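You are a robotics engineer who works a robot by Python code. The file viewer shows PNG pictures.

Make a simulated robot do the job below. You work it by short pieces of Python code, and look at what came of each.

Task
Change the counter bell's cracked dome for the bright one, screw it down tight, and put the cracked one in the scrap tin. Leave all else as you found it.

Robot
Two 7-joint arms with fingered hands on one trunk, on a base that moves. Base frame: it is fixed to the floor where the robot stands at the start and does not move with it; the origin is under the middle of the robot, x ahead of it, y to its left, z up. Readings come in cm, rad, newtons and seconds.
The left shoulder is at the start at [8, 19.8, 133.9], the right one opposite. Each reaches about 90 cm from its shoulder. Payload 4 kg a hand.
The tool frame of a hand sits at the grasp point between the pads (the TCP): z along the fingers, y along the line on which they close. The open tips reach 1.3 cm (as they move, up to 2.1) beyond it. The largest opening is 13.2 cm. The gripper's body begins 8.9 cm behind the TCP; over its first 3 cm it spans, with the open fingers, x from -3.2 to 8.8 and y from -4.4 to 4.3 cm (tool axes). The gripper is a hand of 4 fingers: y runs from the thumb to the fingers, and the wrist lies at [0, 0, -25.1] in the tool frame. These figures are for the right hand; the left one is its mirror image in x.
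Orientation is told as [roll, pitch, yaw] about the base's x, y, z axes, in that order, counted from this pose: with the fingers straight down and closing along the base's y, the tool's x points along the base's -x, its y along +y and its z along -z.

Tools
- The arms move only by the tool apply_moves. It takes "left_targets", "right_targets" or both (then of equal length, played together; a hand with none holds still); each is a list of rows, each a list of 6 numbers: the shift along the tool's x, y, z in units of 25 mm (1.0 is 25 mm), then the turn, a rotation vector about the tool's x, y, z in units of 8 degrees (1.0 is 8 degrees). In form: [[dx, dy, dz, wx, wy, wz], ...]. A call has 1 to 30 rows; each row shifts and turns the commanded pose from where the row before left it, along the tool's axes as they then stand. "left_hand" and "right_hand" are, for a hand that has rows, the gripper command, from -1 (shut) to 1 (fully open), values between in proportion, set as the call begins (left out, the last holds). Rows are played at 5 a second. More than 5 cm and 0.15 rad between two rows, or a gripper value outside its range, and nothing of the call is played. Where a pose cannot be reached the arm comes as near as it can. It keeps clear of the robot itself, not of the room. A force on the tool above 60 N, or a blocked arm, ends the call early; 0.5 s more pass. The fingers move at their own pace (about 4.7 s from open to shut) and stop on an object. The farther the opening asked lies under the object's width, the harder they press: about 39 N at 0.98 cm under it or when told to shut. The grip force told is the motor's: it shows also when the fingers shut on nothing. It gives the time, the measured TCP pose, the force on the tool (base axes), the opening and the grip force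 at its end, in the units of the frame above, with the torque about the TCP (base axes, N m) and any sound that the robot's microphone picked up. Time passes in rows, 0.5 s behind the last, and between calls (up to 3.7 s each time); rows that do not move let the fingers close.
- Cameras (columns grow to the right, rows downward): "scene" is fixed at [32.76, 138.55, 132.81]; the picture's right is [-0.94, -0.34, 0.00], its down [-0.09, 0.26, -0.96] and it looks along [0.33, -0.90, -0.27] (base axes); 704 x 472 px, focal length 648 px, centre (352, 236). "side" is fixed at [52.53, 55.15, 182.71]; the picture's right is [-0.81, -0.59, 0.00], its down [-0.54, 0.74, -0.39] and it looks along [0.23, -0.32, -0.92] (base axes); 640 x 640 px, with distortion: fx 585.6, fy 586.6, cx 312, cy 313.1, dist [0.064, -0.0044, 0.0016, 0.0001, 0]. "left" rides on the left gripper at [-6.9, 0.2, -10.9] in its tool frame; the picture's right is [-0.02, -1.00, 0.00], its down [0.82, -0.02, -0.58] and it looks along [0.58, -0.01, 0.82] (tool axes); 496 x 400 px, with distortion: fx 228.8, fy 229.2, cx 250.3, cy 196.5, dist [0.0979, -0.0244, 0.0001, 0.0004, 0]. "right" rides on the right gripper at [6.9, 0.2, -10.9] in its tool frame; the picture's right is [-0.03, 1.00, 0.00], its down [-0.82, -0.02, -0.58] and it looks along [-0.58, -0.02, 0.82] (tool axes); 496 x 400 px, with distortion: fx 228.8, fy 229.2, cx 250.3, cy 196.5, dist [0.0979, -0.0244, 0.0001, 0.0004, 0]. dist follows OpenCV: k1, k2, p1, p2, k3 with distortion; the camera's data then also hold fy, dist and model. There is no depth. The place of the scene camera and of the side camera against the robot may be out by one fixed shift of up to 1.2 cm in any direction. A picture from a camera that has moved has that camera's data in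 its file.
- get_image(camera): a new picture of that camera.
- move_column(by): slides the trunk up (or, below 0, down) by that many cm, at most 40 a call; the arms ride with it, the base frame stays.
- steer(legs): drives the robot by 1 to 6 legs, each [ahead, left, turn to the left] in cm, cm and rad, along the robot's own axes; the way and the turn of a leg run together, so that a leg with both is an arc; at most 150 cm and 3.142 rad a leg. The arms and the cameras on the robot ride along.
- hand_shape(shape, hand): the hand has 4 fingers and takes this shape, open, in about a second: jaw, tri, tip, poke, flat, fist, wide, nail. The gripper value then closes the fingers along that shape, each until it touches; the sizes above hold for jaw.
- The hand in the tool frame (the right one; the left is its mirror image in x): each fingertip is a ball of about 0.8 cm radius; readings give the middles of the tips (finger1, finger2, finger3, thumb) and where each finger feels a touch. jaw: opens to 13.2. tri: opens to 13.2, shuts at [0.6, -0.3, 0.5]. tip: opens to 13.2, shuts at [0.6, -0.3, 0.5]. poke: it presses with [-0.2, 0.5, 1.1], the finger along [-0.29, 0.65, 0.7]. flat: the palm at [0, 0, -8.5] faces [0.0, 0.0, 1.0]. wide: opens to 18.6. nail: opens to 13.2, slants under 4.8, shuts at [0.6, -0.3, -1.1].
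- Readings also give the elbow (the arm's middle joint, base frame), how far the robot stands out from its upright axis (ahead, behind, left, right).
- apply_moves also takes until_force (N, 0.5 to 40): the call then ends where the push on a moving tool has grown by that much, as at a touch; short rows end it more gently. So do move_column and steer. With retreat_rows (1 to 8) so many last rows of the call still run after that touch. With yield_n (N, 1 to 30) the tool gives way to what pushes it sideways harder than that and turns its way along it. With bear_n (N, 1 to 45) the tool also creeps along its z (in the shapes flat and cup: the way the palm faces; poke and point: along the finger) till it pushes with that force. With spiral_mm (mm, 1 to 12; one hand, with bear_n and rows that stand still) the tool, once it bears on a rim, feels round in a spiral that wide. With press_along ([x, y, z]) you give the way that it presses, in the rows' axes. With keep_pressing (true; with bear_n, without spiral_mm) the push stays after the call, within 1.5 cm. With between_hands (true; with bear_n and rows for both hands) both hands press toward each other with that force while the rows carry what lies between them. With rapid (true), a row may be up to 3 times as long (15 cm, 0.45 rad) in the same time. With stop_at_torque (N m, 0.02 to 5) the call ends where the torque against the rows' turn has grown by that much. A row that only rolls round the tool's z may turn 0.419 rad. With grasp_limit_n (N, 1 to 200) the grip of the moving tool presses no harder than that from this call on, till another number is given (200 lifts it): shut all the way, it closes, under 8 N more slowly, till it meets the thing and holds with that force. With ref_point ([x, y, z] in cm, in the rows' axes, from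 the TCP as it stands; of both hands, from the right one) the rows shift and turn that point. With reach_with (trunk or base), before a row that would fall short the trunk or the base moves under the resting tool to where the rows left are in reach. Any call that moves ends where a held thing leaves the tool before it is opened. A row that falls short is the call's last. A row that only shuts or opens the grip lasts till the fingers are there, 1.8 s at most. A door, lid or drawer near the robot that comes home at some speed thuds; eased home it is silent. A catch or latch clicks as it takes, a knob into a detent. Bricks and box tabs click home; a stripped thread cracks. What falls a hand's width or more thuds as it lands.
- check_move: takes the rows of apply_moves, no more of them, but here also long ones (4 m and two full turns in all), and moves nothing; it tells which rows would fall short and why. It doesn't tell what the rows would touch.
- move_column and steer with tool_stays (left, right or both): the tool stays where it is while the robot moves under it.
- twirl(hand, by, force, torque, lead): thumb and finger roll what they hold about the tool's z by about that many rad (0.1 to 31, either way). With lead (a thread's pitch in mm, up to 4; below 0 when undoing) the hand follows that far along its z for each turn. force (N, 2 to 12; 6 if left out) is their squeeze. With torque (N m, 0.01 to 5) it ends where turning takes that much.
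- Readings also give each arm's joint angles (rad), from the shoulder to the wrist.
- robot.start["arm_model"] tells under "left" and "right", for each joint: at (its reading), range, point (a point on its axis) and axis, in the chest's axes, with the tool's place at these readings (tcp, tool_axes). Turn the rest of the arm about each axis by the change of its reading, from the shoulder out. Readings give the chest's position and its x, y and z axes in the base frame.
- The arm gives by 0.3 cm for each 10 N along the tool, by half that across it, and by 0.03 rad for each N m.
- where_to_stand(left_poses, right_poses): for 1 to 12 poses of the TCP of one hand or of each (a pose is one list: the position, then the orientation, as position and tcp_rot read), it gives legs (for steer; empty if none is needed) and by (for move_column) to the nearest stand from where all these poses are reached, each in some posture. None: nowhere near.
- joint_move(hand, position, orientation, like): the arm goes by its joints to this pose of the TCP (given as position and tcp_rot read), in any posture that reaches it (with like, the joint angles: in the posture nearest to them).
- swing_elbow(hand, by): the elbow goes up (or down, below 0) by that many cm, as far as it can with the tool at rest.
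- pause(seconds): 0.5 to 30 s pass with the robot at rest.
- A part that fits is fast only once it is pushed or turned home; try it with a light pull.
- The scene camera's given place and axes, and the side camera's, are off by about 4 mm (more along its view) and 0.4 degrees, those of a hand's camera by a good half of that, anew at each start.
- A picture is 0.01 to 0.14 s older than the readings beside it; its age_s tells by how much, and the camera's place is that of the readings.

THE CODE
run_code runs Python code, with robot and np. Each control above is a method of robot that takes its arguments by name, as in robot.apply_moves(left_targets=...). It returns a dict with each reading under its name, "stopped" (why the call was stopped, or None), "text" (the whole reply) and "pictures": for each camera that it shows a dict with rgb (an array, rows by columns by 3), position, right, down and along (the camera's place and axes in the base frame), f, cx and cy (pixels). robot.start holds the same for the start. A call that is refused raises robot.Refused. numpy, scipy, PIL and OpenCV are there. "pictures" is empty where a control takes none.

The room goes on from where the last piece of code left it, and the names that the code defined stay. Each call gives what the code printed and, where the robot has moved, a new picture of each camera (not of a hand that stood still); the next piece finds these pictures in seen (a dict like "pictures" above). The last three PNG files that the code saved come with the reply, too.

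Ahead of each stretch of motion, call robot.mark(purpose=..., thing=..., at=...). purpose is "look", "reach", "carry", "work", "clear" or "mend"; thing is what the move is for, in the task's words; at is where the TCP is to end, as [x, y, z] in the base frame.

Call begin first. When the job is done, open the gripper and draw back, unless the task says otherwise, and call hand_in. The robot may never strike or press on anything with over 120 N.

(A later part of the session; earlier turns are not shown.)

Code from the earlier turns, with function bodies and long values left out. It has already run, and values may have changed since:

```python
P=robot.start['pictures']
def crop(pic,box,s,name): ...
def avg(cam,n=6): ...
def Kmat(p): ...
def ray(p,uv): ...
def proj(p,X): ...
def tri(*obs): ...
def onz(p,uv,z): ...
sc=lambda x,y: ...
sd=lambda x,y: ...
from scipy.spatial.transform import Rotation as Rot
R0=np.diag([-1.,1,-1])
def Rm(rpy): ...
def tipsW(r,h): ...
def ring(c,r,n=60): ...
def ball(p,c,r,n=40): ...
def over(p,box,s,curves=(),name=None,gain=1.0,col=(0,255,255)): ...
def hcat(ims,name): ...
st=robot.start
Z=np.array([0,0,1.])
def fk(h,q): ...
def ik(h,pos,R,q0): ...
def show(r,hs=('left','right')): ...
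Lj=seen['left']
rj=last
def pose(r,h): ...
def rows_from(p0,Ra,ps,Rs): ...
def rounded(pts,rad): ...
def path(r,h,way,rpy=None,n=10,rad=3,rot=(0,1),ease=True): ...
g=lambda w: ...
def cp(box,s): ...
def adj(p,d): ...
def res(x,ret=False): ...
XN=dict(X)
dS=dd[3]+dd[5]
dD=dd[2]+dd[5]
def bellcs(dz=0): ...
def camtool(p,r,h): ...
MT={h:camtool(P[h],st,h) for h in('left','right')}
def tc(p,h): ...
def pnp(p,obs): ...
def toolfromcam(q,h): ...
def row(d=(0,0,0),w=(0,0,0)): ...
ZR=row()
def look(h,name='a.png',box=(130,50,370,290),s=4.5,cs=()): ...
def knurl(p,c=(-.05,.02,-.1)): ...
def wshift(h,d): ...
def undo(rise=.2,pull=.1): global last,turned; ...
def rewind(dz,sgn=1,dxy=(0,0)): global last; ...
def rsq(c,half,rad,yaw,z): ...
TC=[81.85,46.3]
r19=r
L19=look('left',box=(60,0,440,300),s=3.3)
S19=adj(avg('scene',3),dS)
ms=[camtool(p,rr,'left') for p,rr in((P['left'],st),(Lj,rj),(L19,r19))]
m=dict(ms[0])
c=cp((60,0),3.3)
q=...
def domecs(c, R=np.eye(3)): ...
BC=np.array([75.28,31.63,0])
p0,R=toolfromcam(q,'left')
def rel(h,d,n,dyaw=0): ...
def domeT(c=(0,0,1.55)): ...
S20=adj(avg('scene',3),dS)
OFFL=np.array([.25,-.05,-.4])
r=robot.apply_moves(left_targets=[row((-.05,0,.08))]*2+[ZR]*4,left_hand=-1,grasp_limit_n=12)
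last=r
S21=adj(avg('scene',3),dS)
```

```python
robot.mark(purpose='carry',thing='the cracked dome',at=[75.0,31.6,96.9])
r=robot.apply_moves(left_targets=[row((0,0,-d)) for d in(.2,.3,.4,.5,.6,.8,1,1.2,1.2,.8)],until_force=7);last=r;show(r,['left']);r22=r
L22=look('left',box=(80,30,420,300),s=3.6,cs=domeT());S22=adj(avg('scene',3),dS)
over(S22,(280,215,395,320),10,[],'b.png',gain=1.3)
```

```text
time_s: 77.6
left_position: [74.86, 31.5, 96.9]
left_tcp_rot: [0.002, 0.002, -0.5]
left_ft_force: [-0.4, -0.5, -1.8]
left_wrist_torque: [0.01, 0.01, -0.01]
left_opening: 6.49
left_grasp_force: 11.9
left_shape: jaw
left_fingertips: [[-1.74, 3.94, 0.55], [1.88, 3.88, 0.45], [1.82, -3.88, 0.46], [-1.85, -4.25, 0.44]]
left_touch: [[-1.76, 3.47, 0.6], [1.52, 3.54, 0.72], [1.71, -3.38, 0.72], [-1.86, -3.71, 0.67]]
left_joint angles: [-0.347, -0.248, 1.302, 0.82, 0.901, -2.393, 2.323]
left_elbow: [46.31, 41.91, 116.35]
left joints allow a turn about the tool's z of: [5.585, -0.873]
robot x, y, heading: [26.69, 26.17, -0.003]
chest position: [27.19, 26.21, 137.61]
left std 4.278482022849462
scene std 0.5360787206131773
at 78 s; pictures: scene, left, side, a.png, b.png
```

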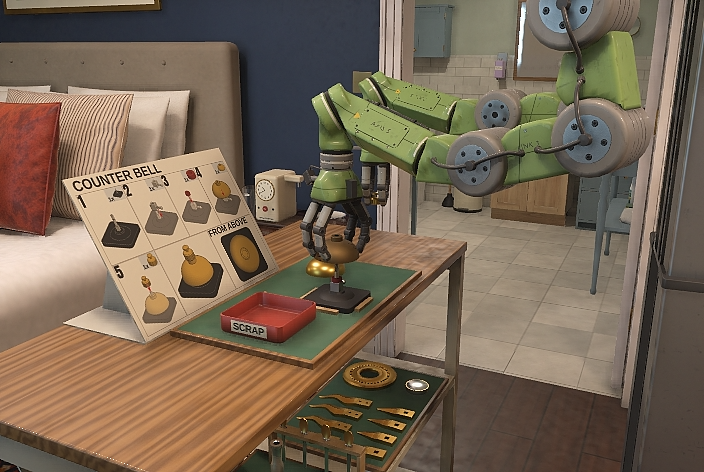

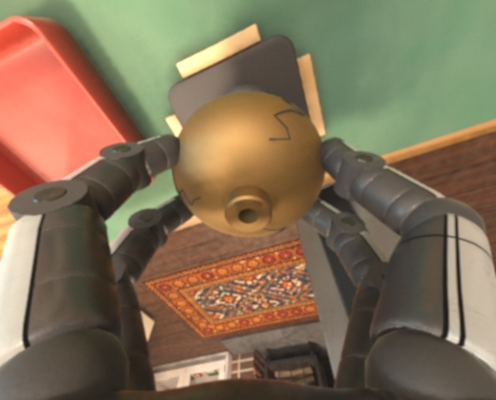

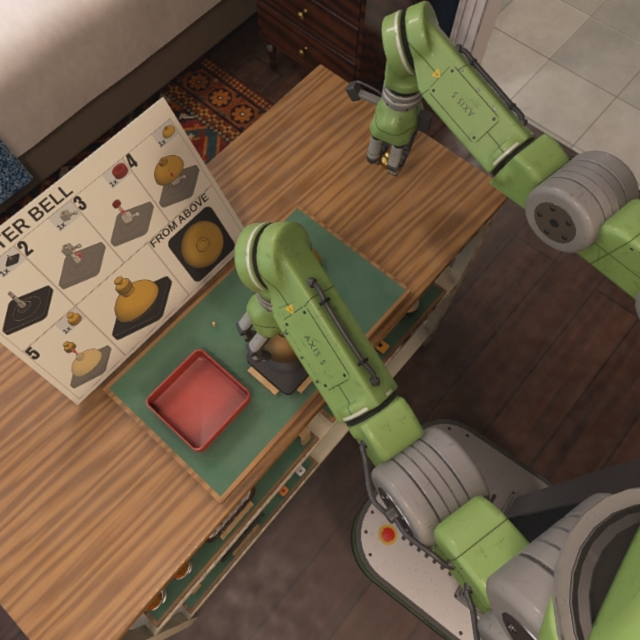

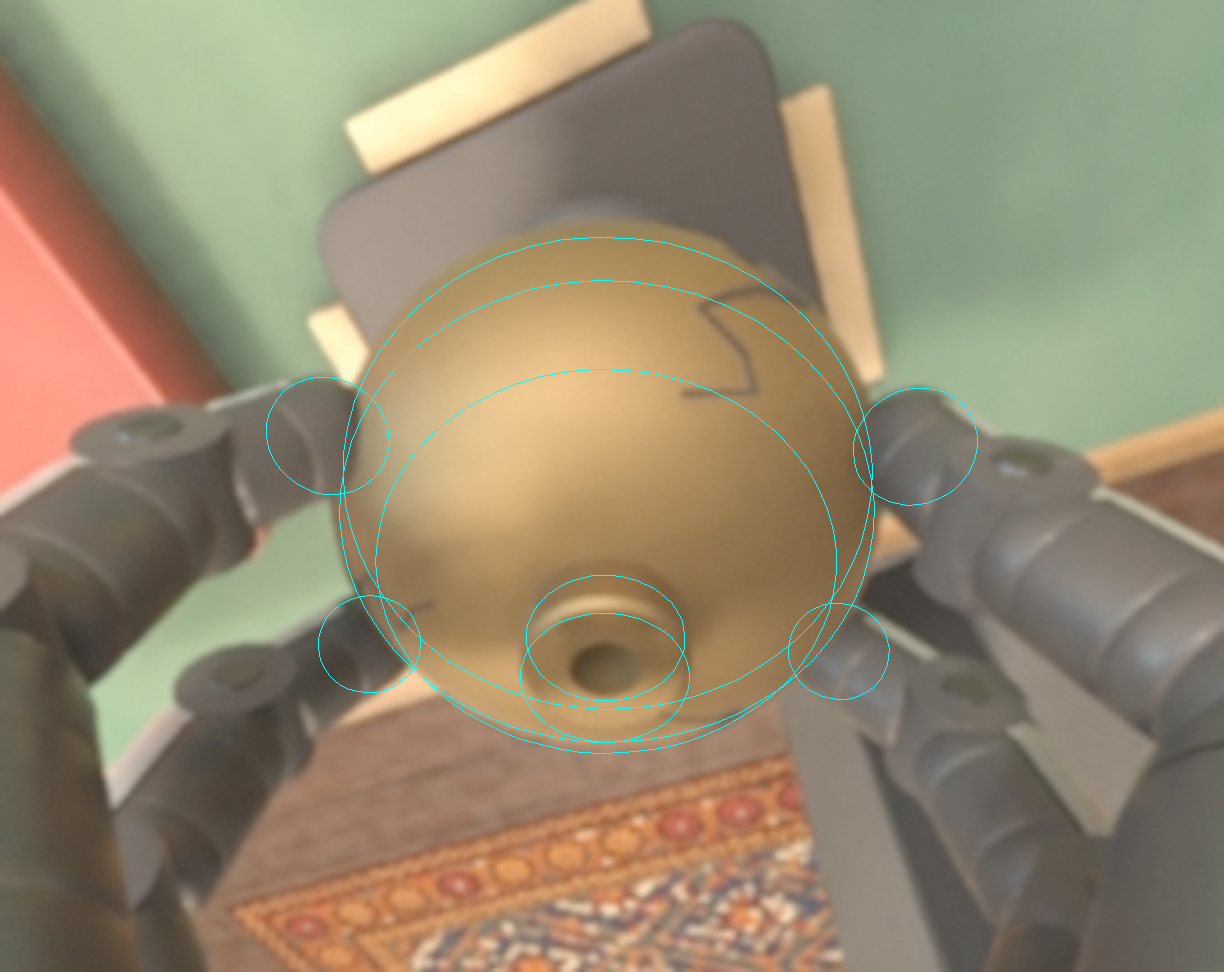

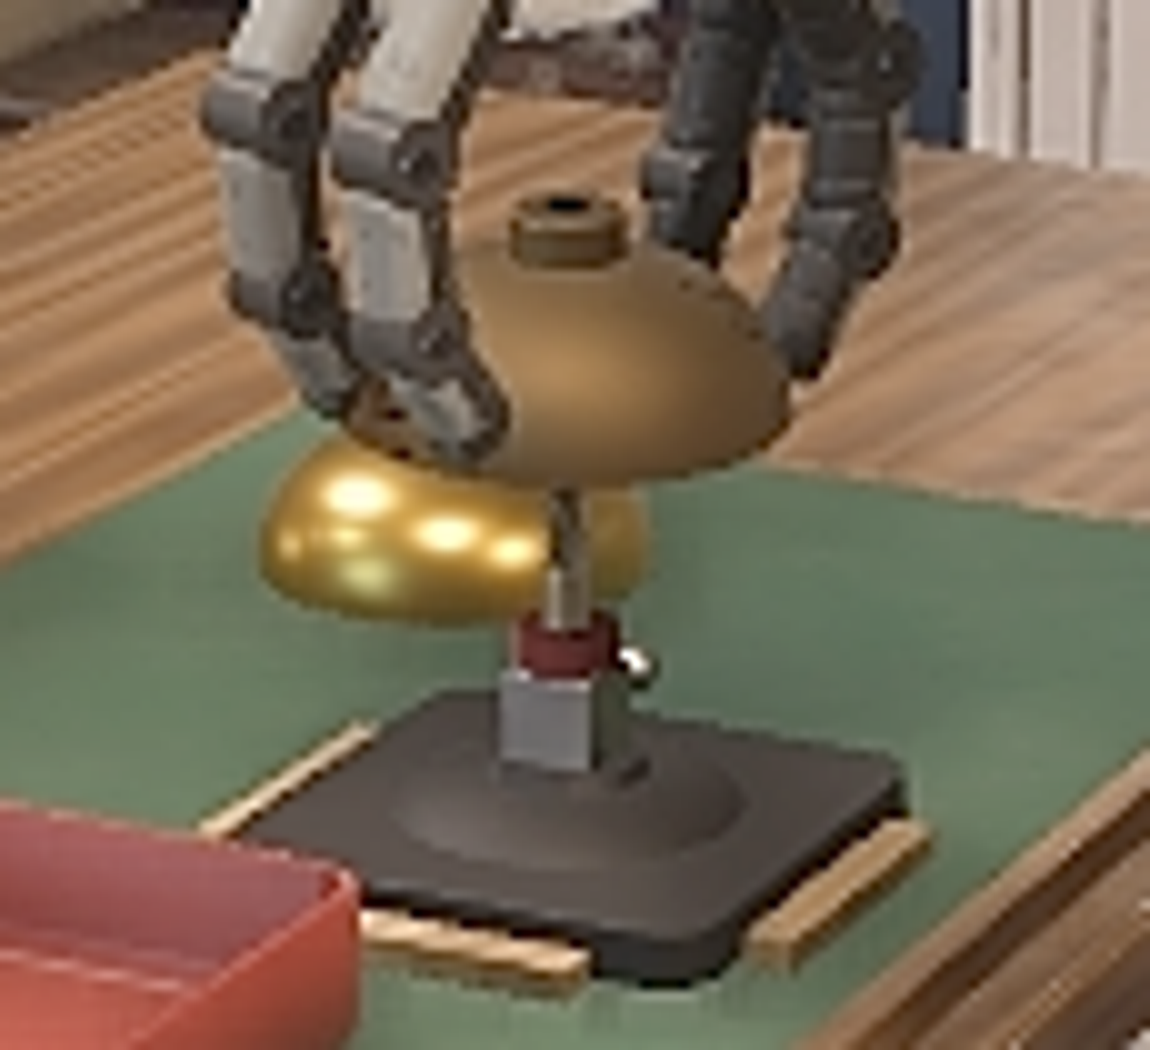

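```python
p,_=pose(last,'left');d=np.r_[np.array(TC)-BC[:2],0]
tl=p+d+[0,0,-6.3]
robot.mark(purpose='carry',thing='the cracked dome',at=[float(x) for x in tl+[0,0,-2.2]])
r=robot.apply_moves(left_targets=path(last,'left',[p+d+[0,0,-1.0],tl],[0.002,0.002,-.09],n=12,rad=4,rot=(0,.85)));last=r;show(r,['left']);r23=r
L23=look('left',box=(0,0,496,320),s=2.6,cs=domeT());S23=adj(avg('scene',3),dS);D23=adj(avg('side',2),dD)
over(S23,(205,235,335,350),9,[],'b.png',gain=1.3)
q=dict(L23);p,R=pose(last,'left');m=MT['left'];q['position']=p+OFFL+R@m['position']
over(q,(60,0,440,300),3.3,[rsq(TC,6.25,1.2,-.088,89.05),rsq(TC,6.0,1.0,-.088,86.2)],'c.png')
```

```text
time_s: 80.5
left_position: [81.58, 46.23, 90.45]
left_tcp_rot: [0.003, -0.002, -0.093]
left_ft_force: [1.0, 0.9, -0.8]
left_wrist_torque: [-0.04, 0.0, 0.0]
left_opening: 6.44
left_grasp_force: 12.4
left_shape: jaw
left_fingertips: [[-1.76, 3.87, 0.46], [1.88, 3.88, 0.45], [1.82, -3.88, 0.46], [-1.85, -4.25, 0.44]]
left_touch: [[-1.7, 3.52, 0.72], [1.51, 3.47, 0.71], [1.7, -3.39, 0.69], [-1.77, -3.65, 0.75]]
left_joint angles: [0.003, -0.021, 1.03, 0.717, 0.731, -2.131, 2.211]
left_elbow: [50.41, 46.17, 114.92]
left joints allow a turn about the tool's z of: [5.411, -0.873]
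robot x, y, heading: [26.69, 26.17, -0.003]
chest position: [27.09, 26.24, 137.37]
left std 5.022631048387097
scene std 0.5356015463711127
side std 0.3997367350260417
at 81 s; pictures: scene, left, side, a.png, b.png, c.png
```

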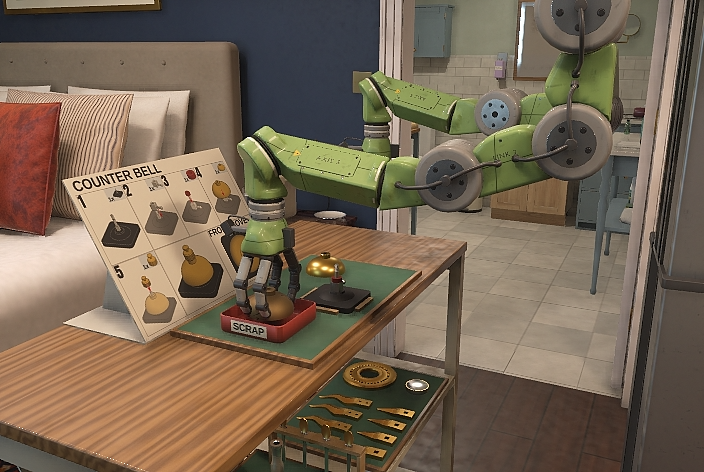

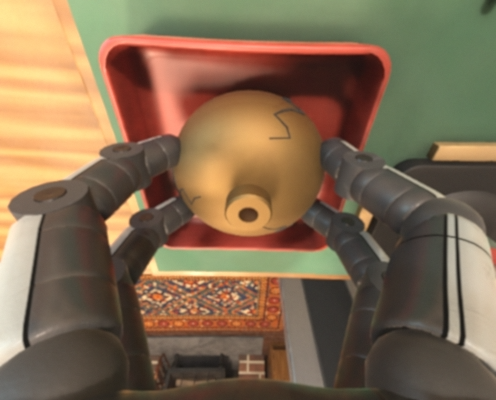

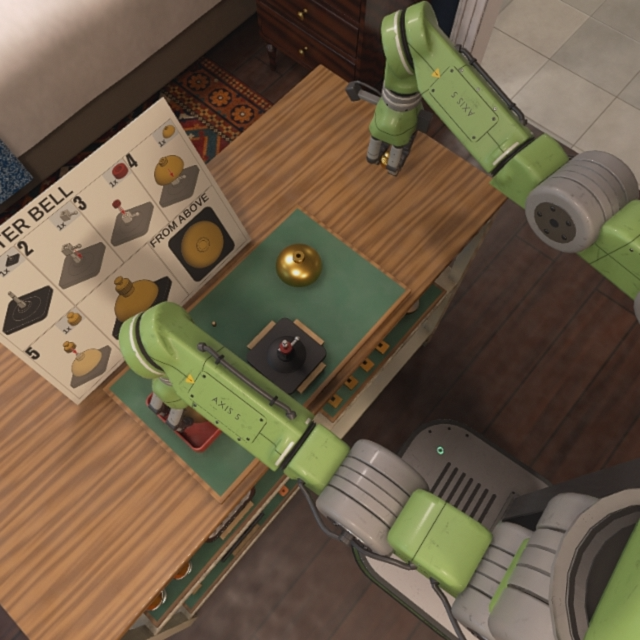

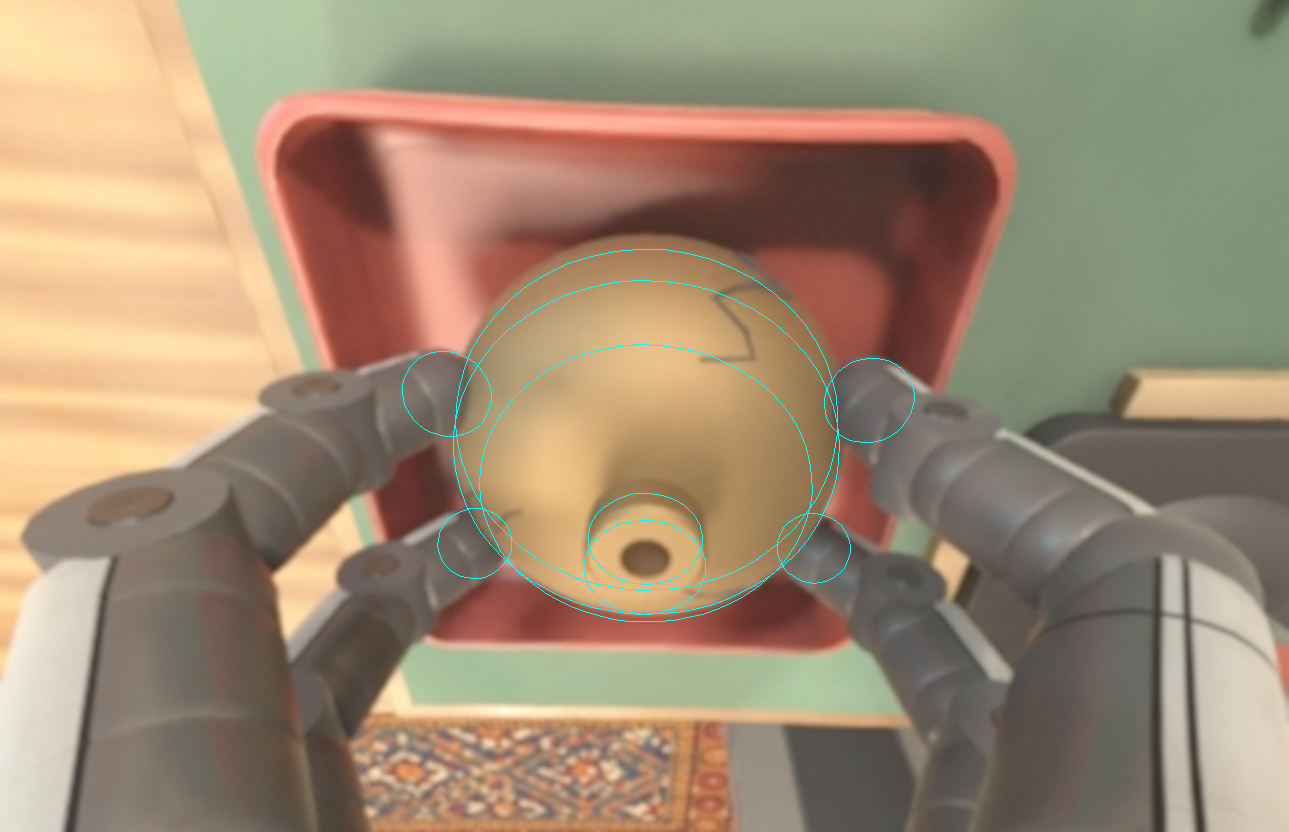

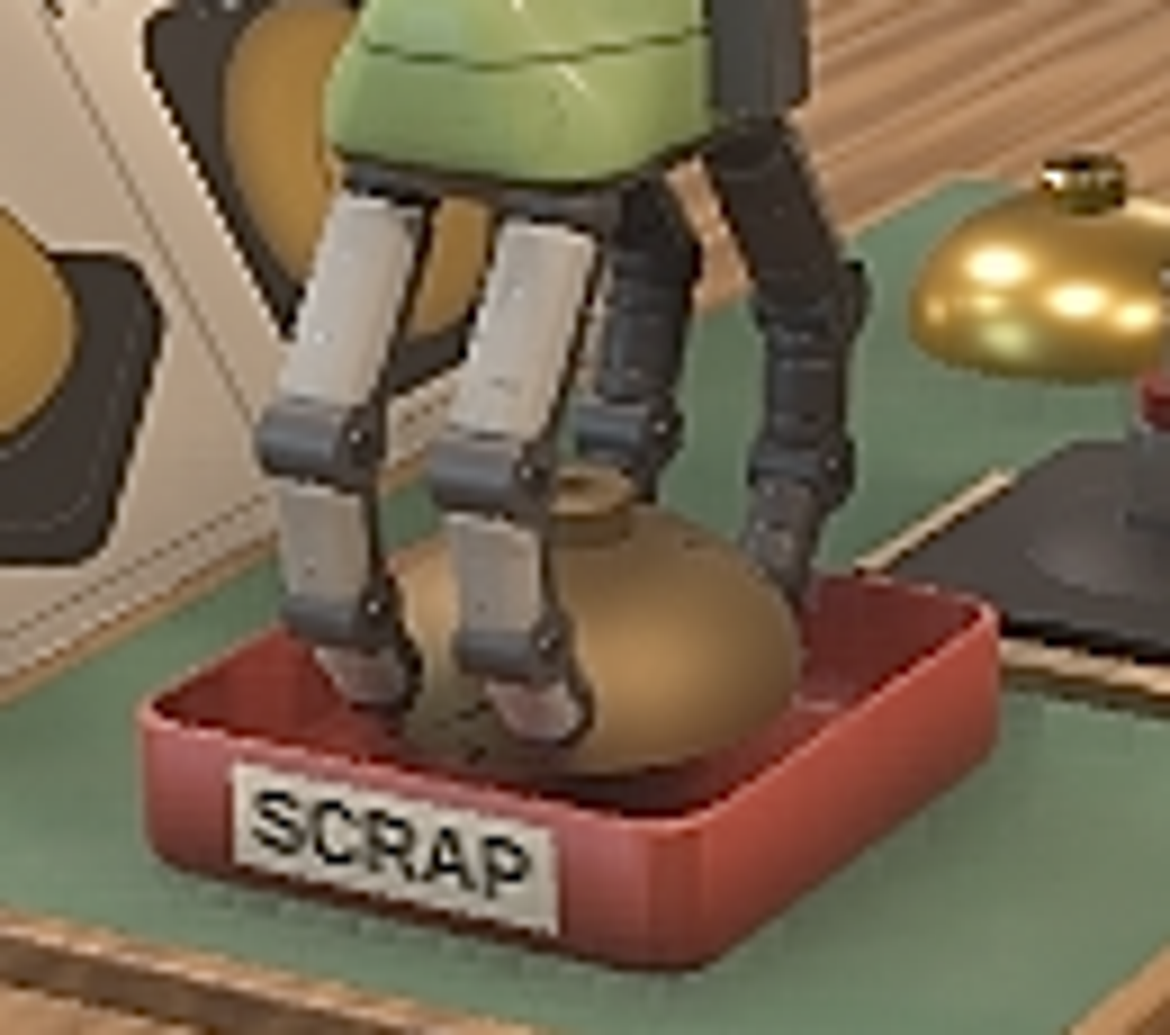

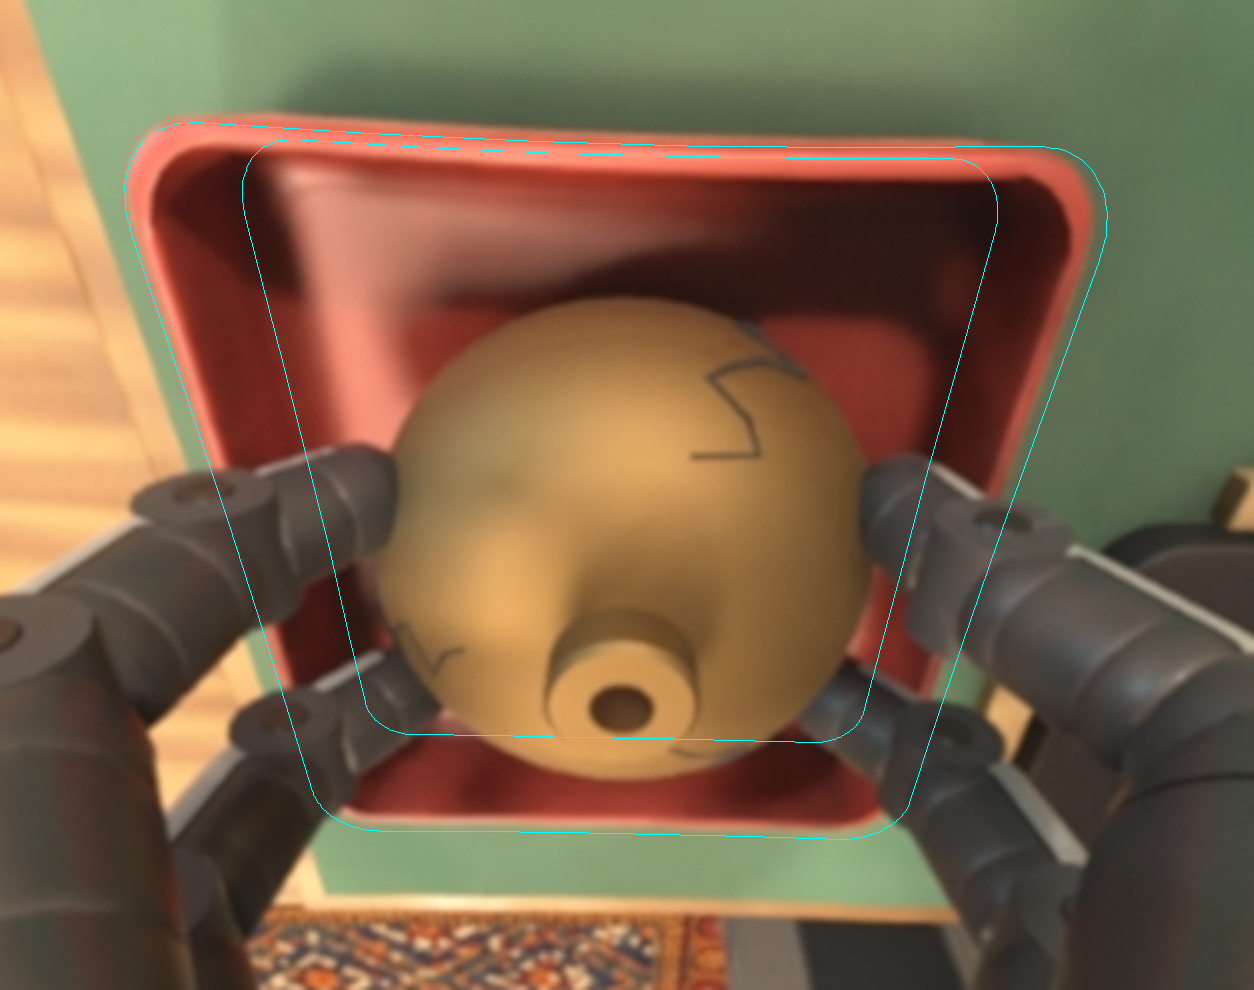

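```python
r=robot.apply_moves(left_targets=[row((0,.15,.45)),row((0,0,.45)),row((0,0,.4))]+[row((0,0,.2))]*6,until_force=2.0);last=r;show(r,['left']);r24=r
S24=adj(avg('scene',2),dS);over(S24,(205,235,335,350),9,[],'b.png',gain=1.3)
L24=look('left',box=(0,0,496,320),s=2.6)
```

```text
time_s: 82.8
left_position: [81.62, 46.45, 88.55]
left_tcp_rot: [0.005, -0.002, -0.093]
left_ft_force: [-0.1, -0.6, -0.6]
left_wrist_torque: [0.02, 0.0, -0.04]
left_opening: 6.41
left_grasp_force: 11.7
left_shape: jaw
left_fingertips: [[-1.76, 3.87, 0.46], [1.78, 3.88, 0.53], [1.82, -3.88, 0.46], [-1.85, -4.25, 0.44]]
left_touch: [[-1.71, 3.44, 0.7], [1.49, 3.35, 0.69], [1.74, -3.3, 0.7], [-1.76, -3.72, 0.71]]
left_joint angles: [0.009, -0.003, 0.972, 0.71, 0.691, -2.061, 2.166]
left_elbow: [50.68, 45.94, 114.15]
left joints allow a turn about the tool's z of: [5.236, -0.873]
robot x, y, heading: [26.69, 26.17, -0.003]
chest position: [27.08, 26.22, 137.37]
stopped in row 9 (left hand): the force on the tool changed by as much as was asked; the commanded pose now lies on the row's line, as far along as the tool got
scene std 0.3988212032935285
left std 1.9682022849462366
at 83 s; pictures: scene, left, side, b.png, a.png
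```

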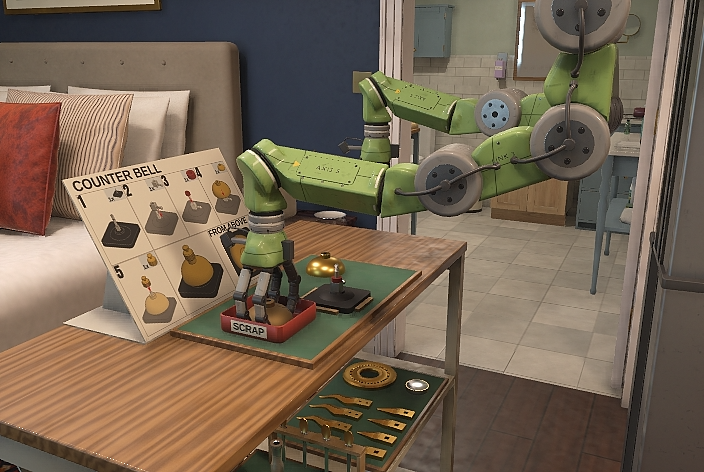

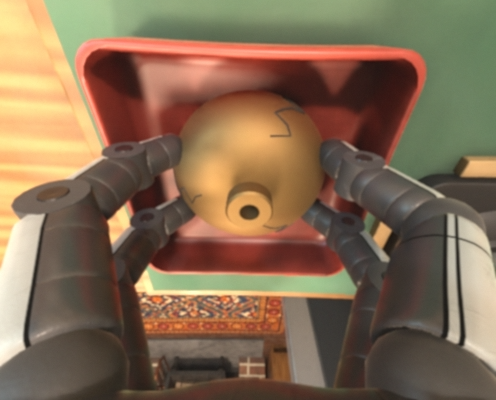

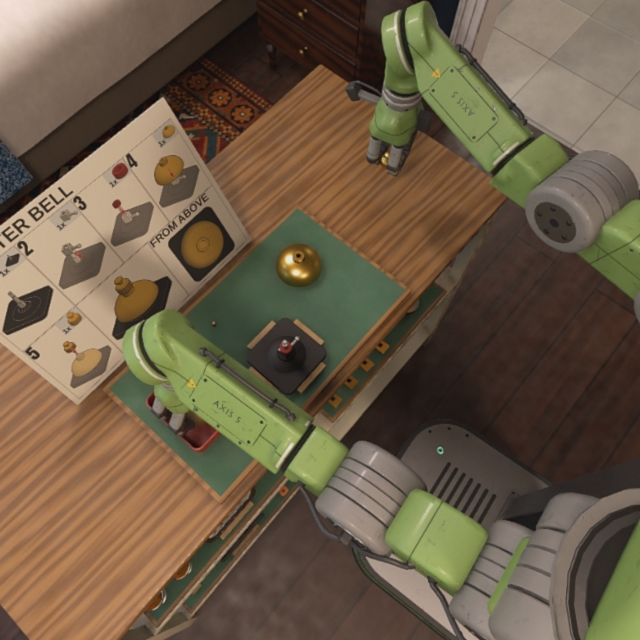

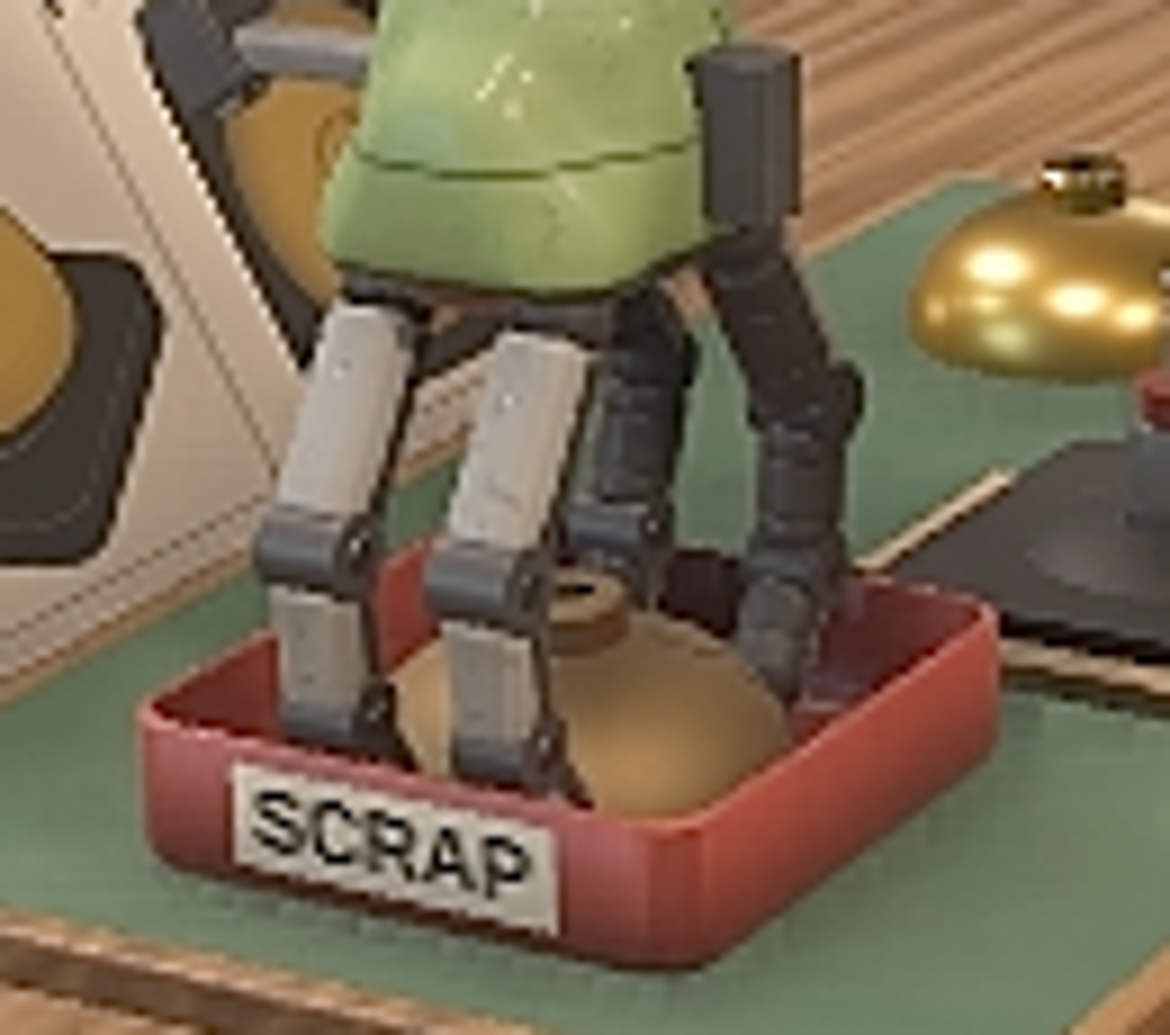

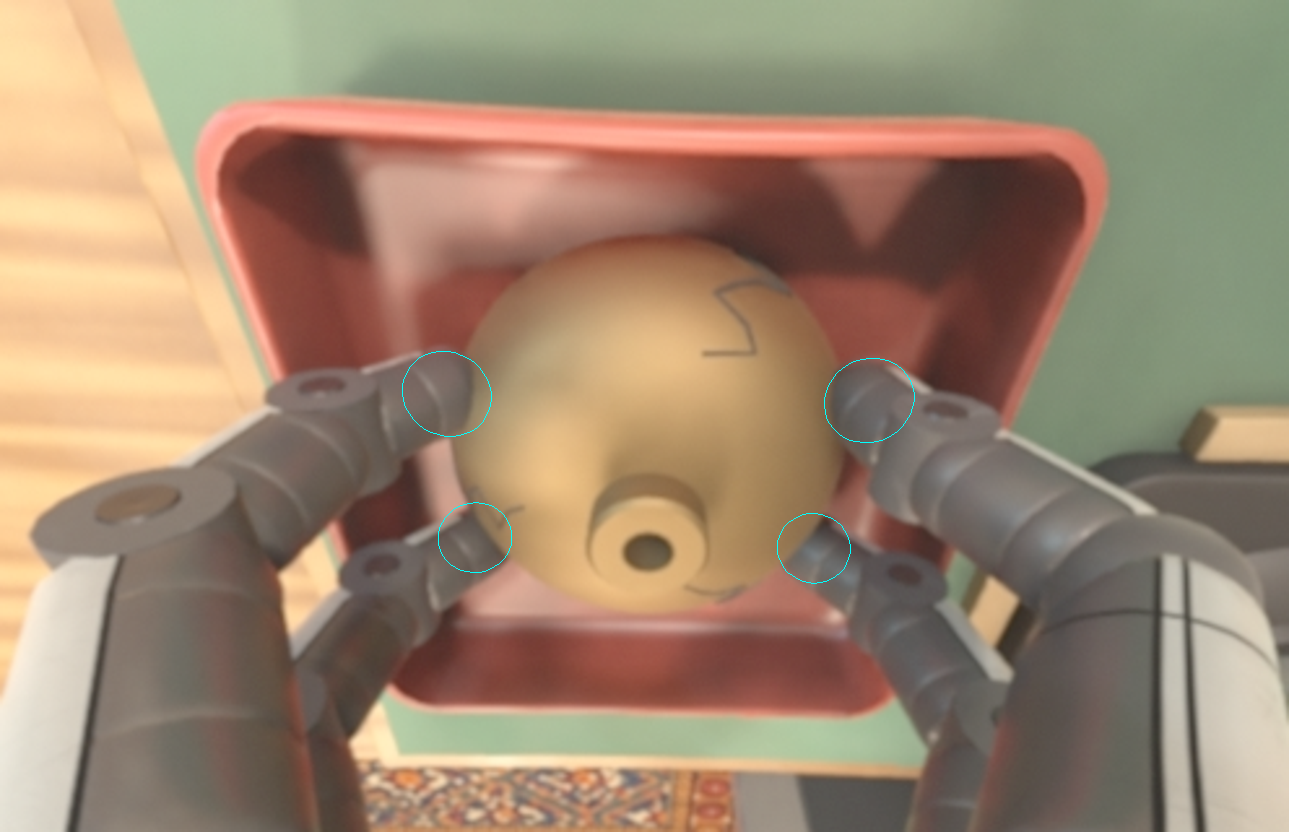

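```python
robot.mark(purpose='clear',thing='the cracked dome',at=[81.6,46.4,92.5])
r=robot.apply_moves(left_targets=[ZR]*3+[row((0,0,-d)) for d in(.3,.6,.9,1.1,1.1)],left_hand=g(7.3));last=r
print(r['stopped'],r['left_position'],r['left_opening'],r['left_ft_force'],r.get('left_touch'))
if r['stopped'] is None and not r.get('left_touch'):
    NB=XN['hole'].copy();p,_=pose(last,'left')
    tl=np.r_[NB[:2]-OFFL[:2],92.0]
    robot.mark(purpose='reach',thing='the bright dome',at=[float(tl[0]),float(tl[1]),87.7])
    rows=path(last,'left',[p+[0.3,-1,4.3],tl+[0,0,5],tl],[0.002,0.002,-.5],n=17,rad=4,rot=(.1,.9))
    print(robot.check_move(left_targets=rows)['text'])
    r=robot.apply_moves(left_targets=rows,left_hand=g(9.2));last=r;show(r,['left']);r25=r
    L25=look('left',box=(80,30,420,300),s=3.6,cs=domeT((0,0,5.7)));S25=adj(avg('scene',3),dS)
    over(S25,(205,215,395,350),7,[ball(S25,t+OFFL,.8) for t in tipsW(last,'left')],'b.png',gain=1.3)
```

```text
None [81.62, 46.39, 92.57] 7.36 [-0.2, 0.3, -0.7] None
every row is in reach
left fingertips at the last pose, as now bent (base frame): [[87.4, 19.6, 91.5], [84.2, 21.3, 91.5], [79.9, 13.4, 91.5], [83.2, 11.6, 91.5]]
time_s: 89.2
left_position: [83.63, 16.45, 91.88]
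left_tcp_rot: [-0.003, 0.008, -0.492]
left_ft_force: [-0.1, -0.9, 0.7]
left_wrist_torque: [-0.01, 0.0, 0.01]
left_opening: 8.75
left_grasp_force: 0.0
left_shape: jaw
left_fingertips: [[-1.83, 5.37, 0.51], [1.79, 5.46, 0.5], [1.8, -5.37, 0.46], [-1.93, -5.37, 0.54]]
left_joint angles: [-0.541, 0.597, 0.625, 0.351, 0.627, -1.923, 2.241]
left_elbow: [57.18, 32.37, 121.09]
left joints allow a turn about the tool's z of: [5.236, -0.873]
robot x, y, heading: [26.69, 26.17, -0.003]
chest position: [27.05, 26.18, 137.07]
left std 0.9243103158602151
scene std 0.5360696349298892
at 89 s; pictures: scene, left, side, a.png, b.png
```

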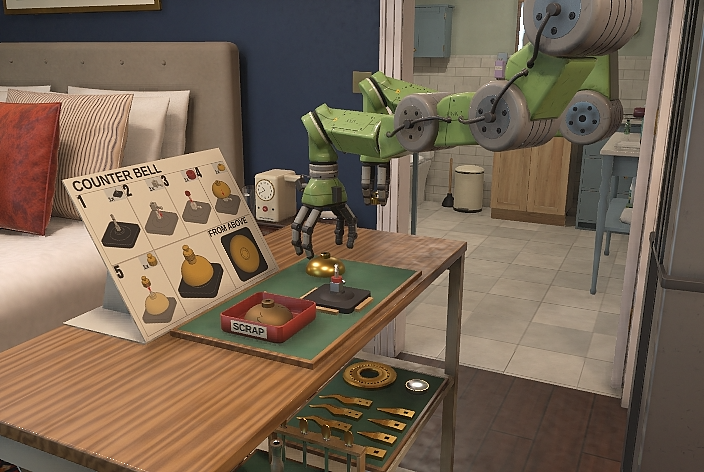

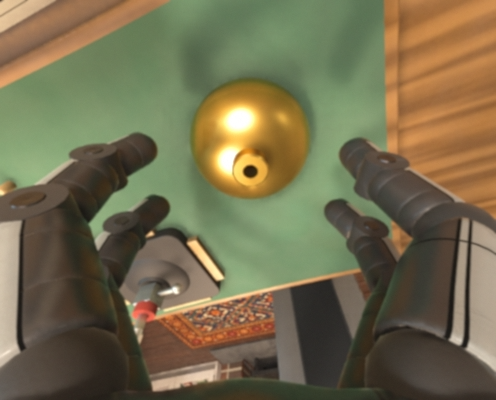

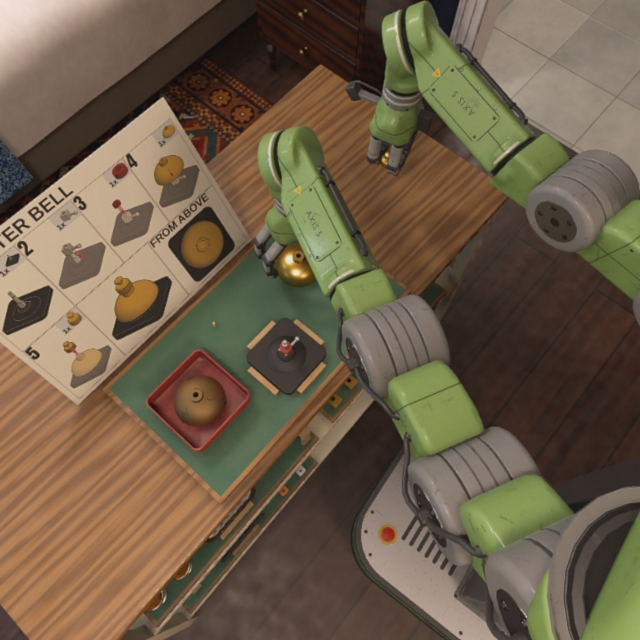

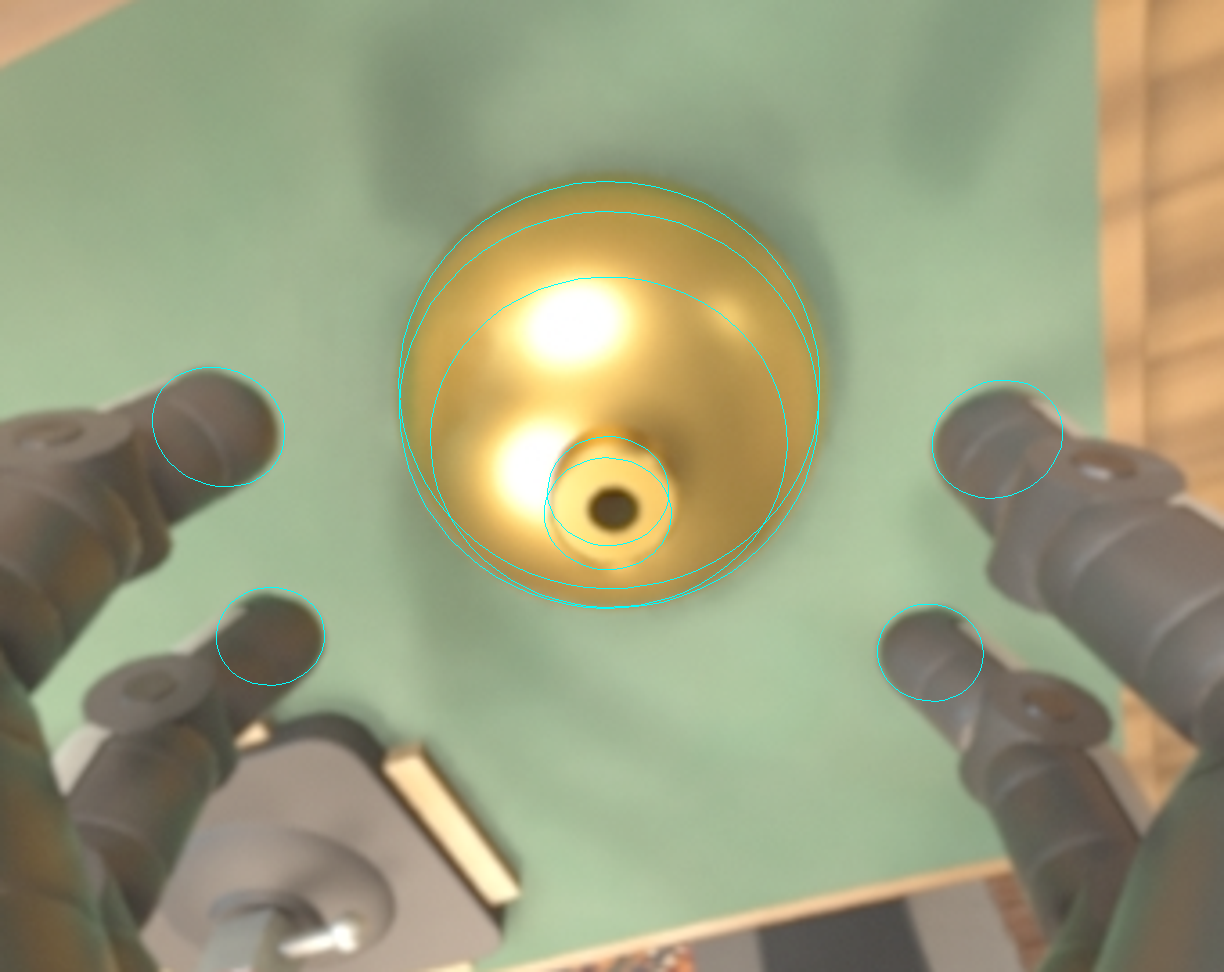

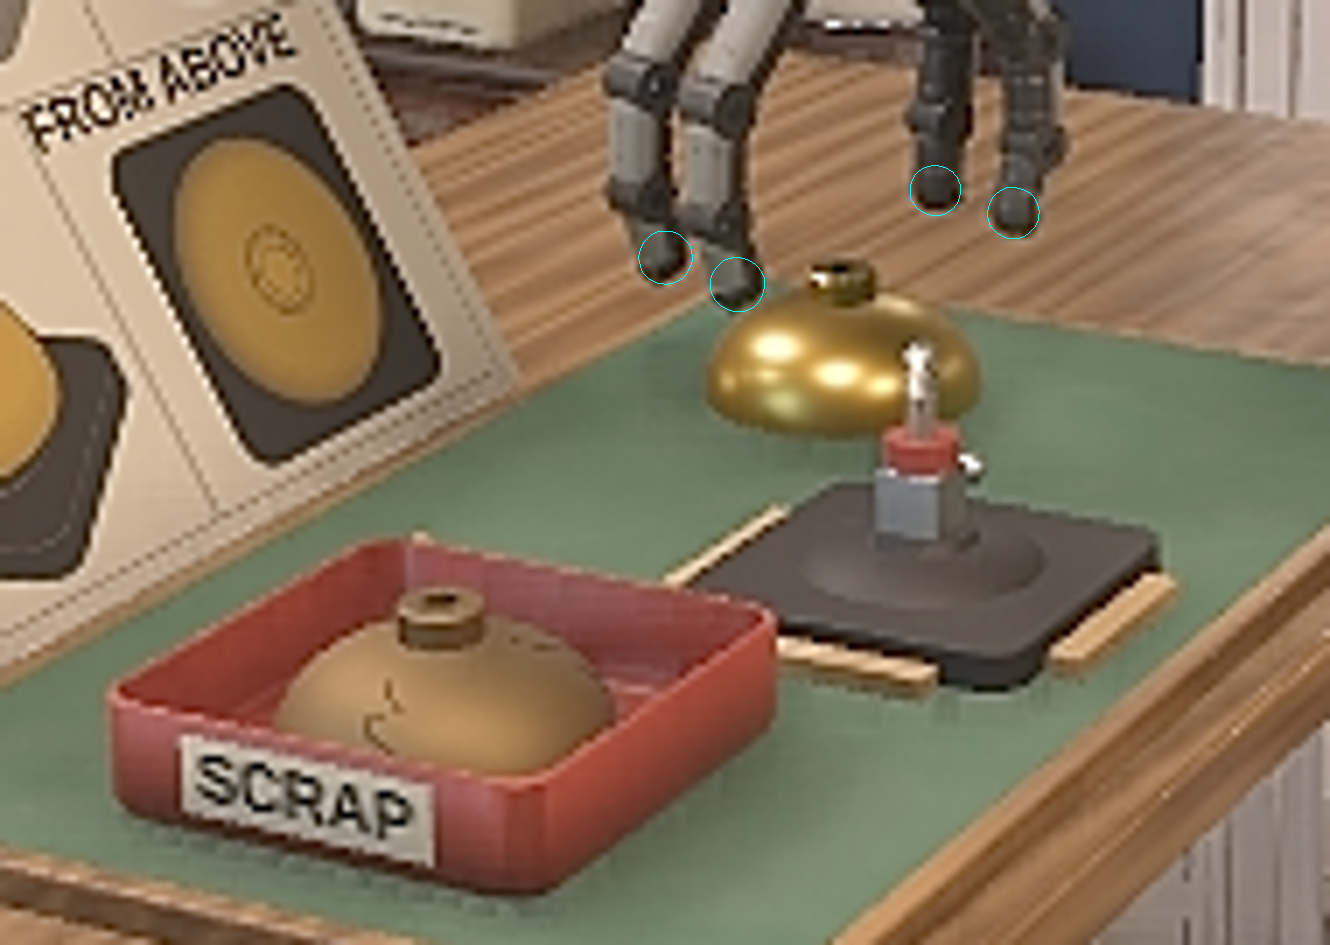

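```python
rows=[row((-.02,-.04,.5))]*2+[row((0,0,.5))]*5+[row((0,0,.35)),row((0,0,.25)),row((0,0,.15)),row((0,0,.12))]
print(robot.check_move(left_targets=rows)['text'])
r=robot.apply_moves(left_targets=rows,until_force=2.0);last=r;show(r,['left']);r26=r
L26=look('left',box=(80,30,420,300),s=3.6,cs=domeT((0,0,1.35)));S26=adj(avg('scene',3),dS)
over(S26,(280,215,380,300),11,[ball(S26,t+OFFL,.8) for t in tipsW(last,'left')],'b.png',gain=1.3)
```

```text
every row is in reach
left fingertips at the last pose, as now bent (base frame): [[87.8, 20.3, 87.1], [84.6, 22.0, 87.1], [79.5, 12.5, 87.1], [82.7, 10.8, 87.1]]
time_s: 91.8
left_position: [83.71, 16.31, 87.61]
left_tcp_rot: [-0.001, 0.006, -0.492]
left_ft_force: [-0.7, 0.2, 2.2]
left_wrist_torque: [0.09, -0.12, 0.01]
left_opening: 8.75
left_grasp_force: 0.0
left_shape: jaw
left_fingertips: [[-1.83, 5.37, 0.51], [1.79, 5.46, 0.5], [1.8, -5.37, 0.46], [-1.93, -5.37, 0.54]]
left_touch: [[-2.16, 5.72, 1.38], -, -, -]
left_joint angles: [-0.543, 0.677, 0.445, 0.333, 0.545, -1.756, 2.164]
left_elbow: [57.99, 31.84, 119.96]
left joints allow a turn about the tool's z of: [5.236, -0.873]
robot x, y, heading: [26.69, 26.17, -0.003]
chest position: [27.0, 26.18, 137.07]
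left std 1.4999915994623656
scene std 0.5362012355100939
at 92 s; pictures: scene, left, side, a.png, b.png
```

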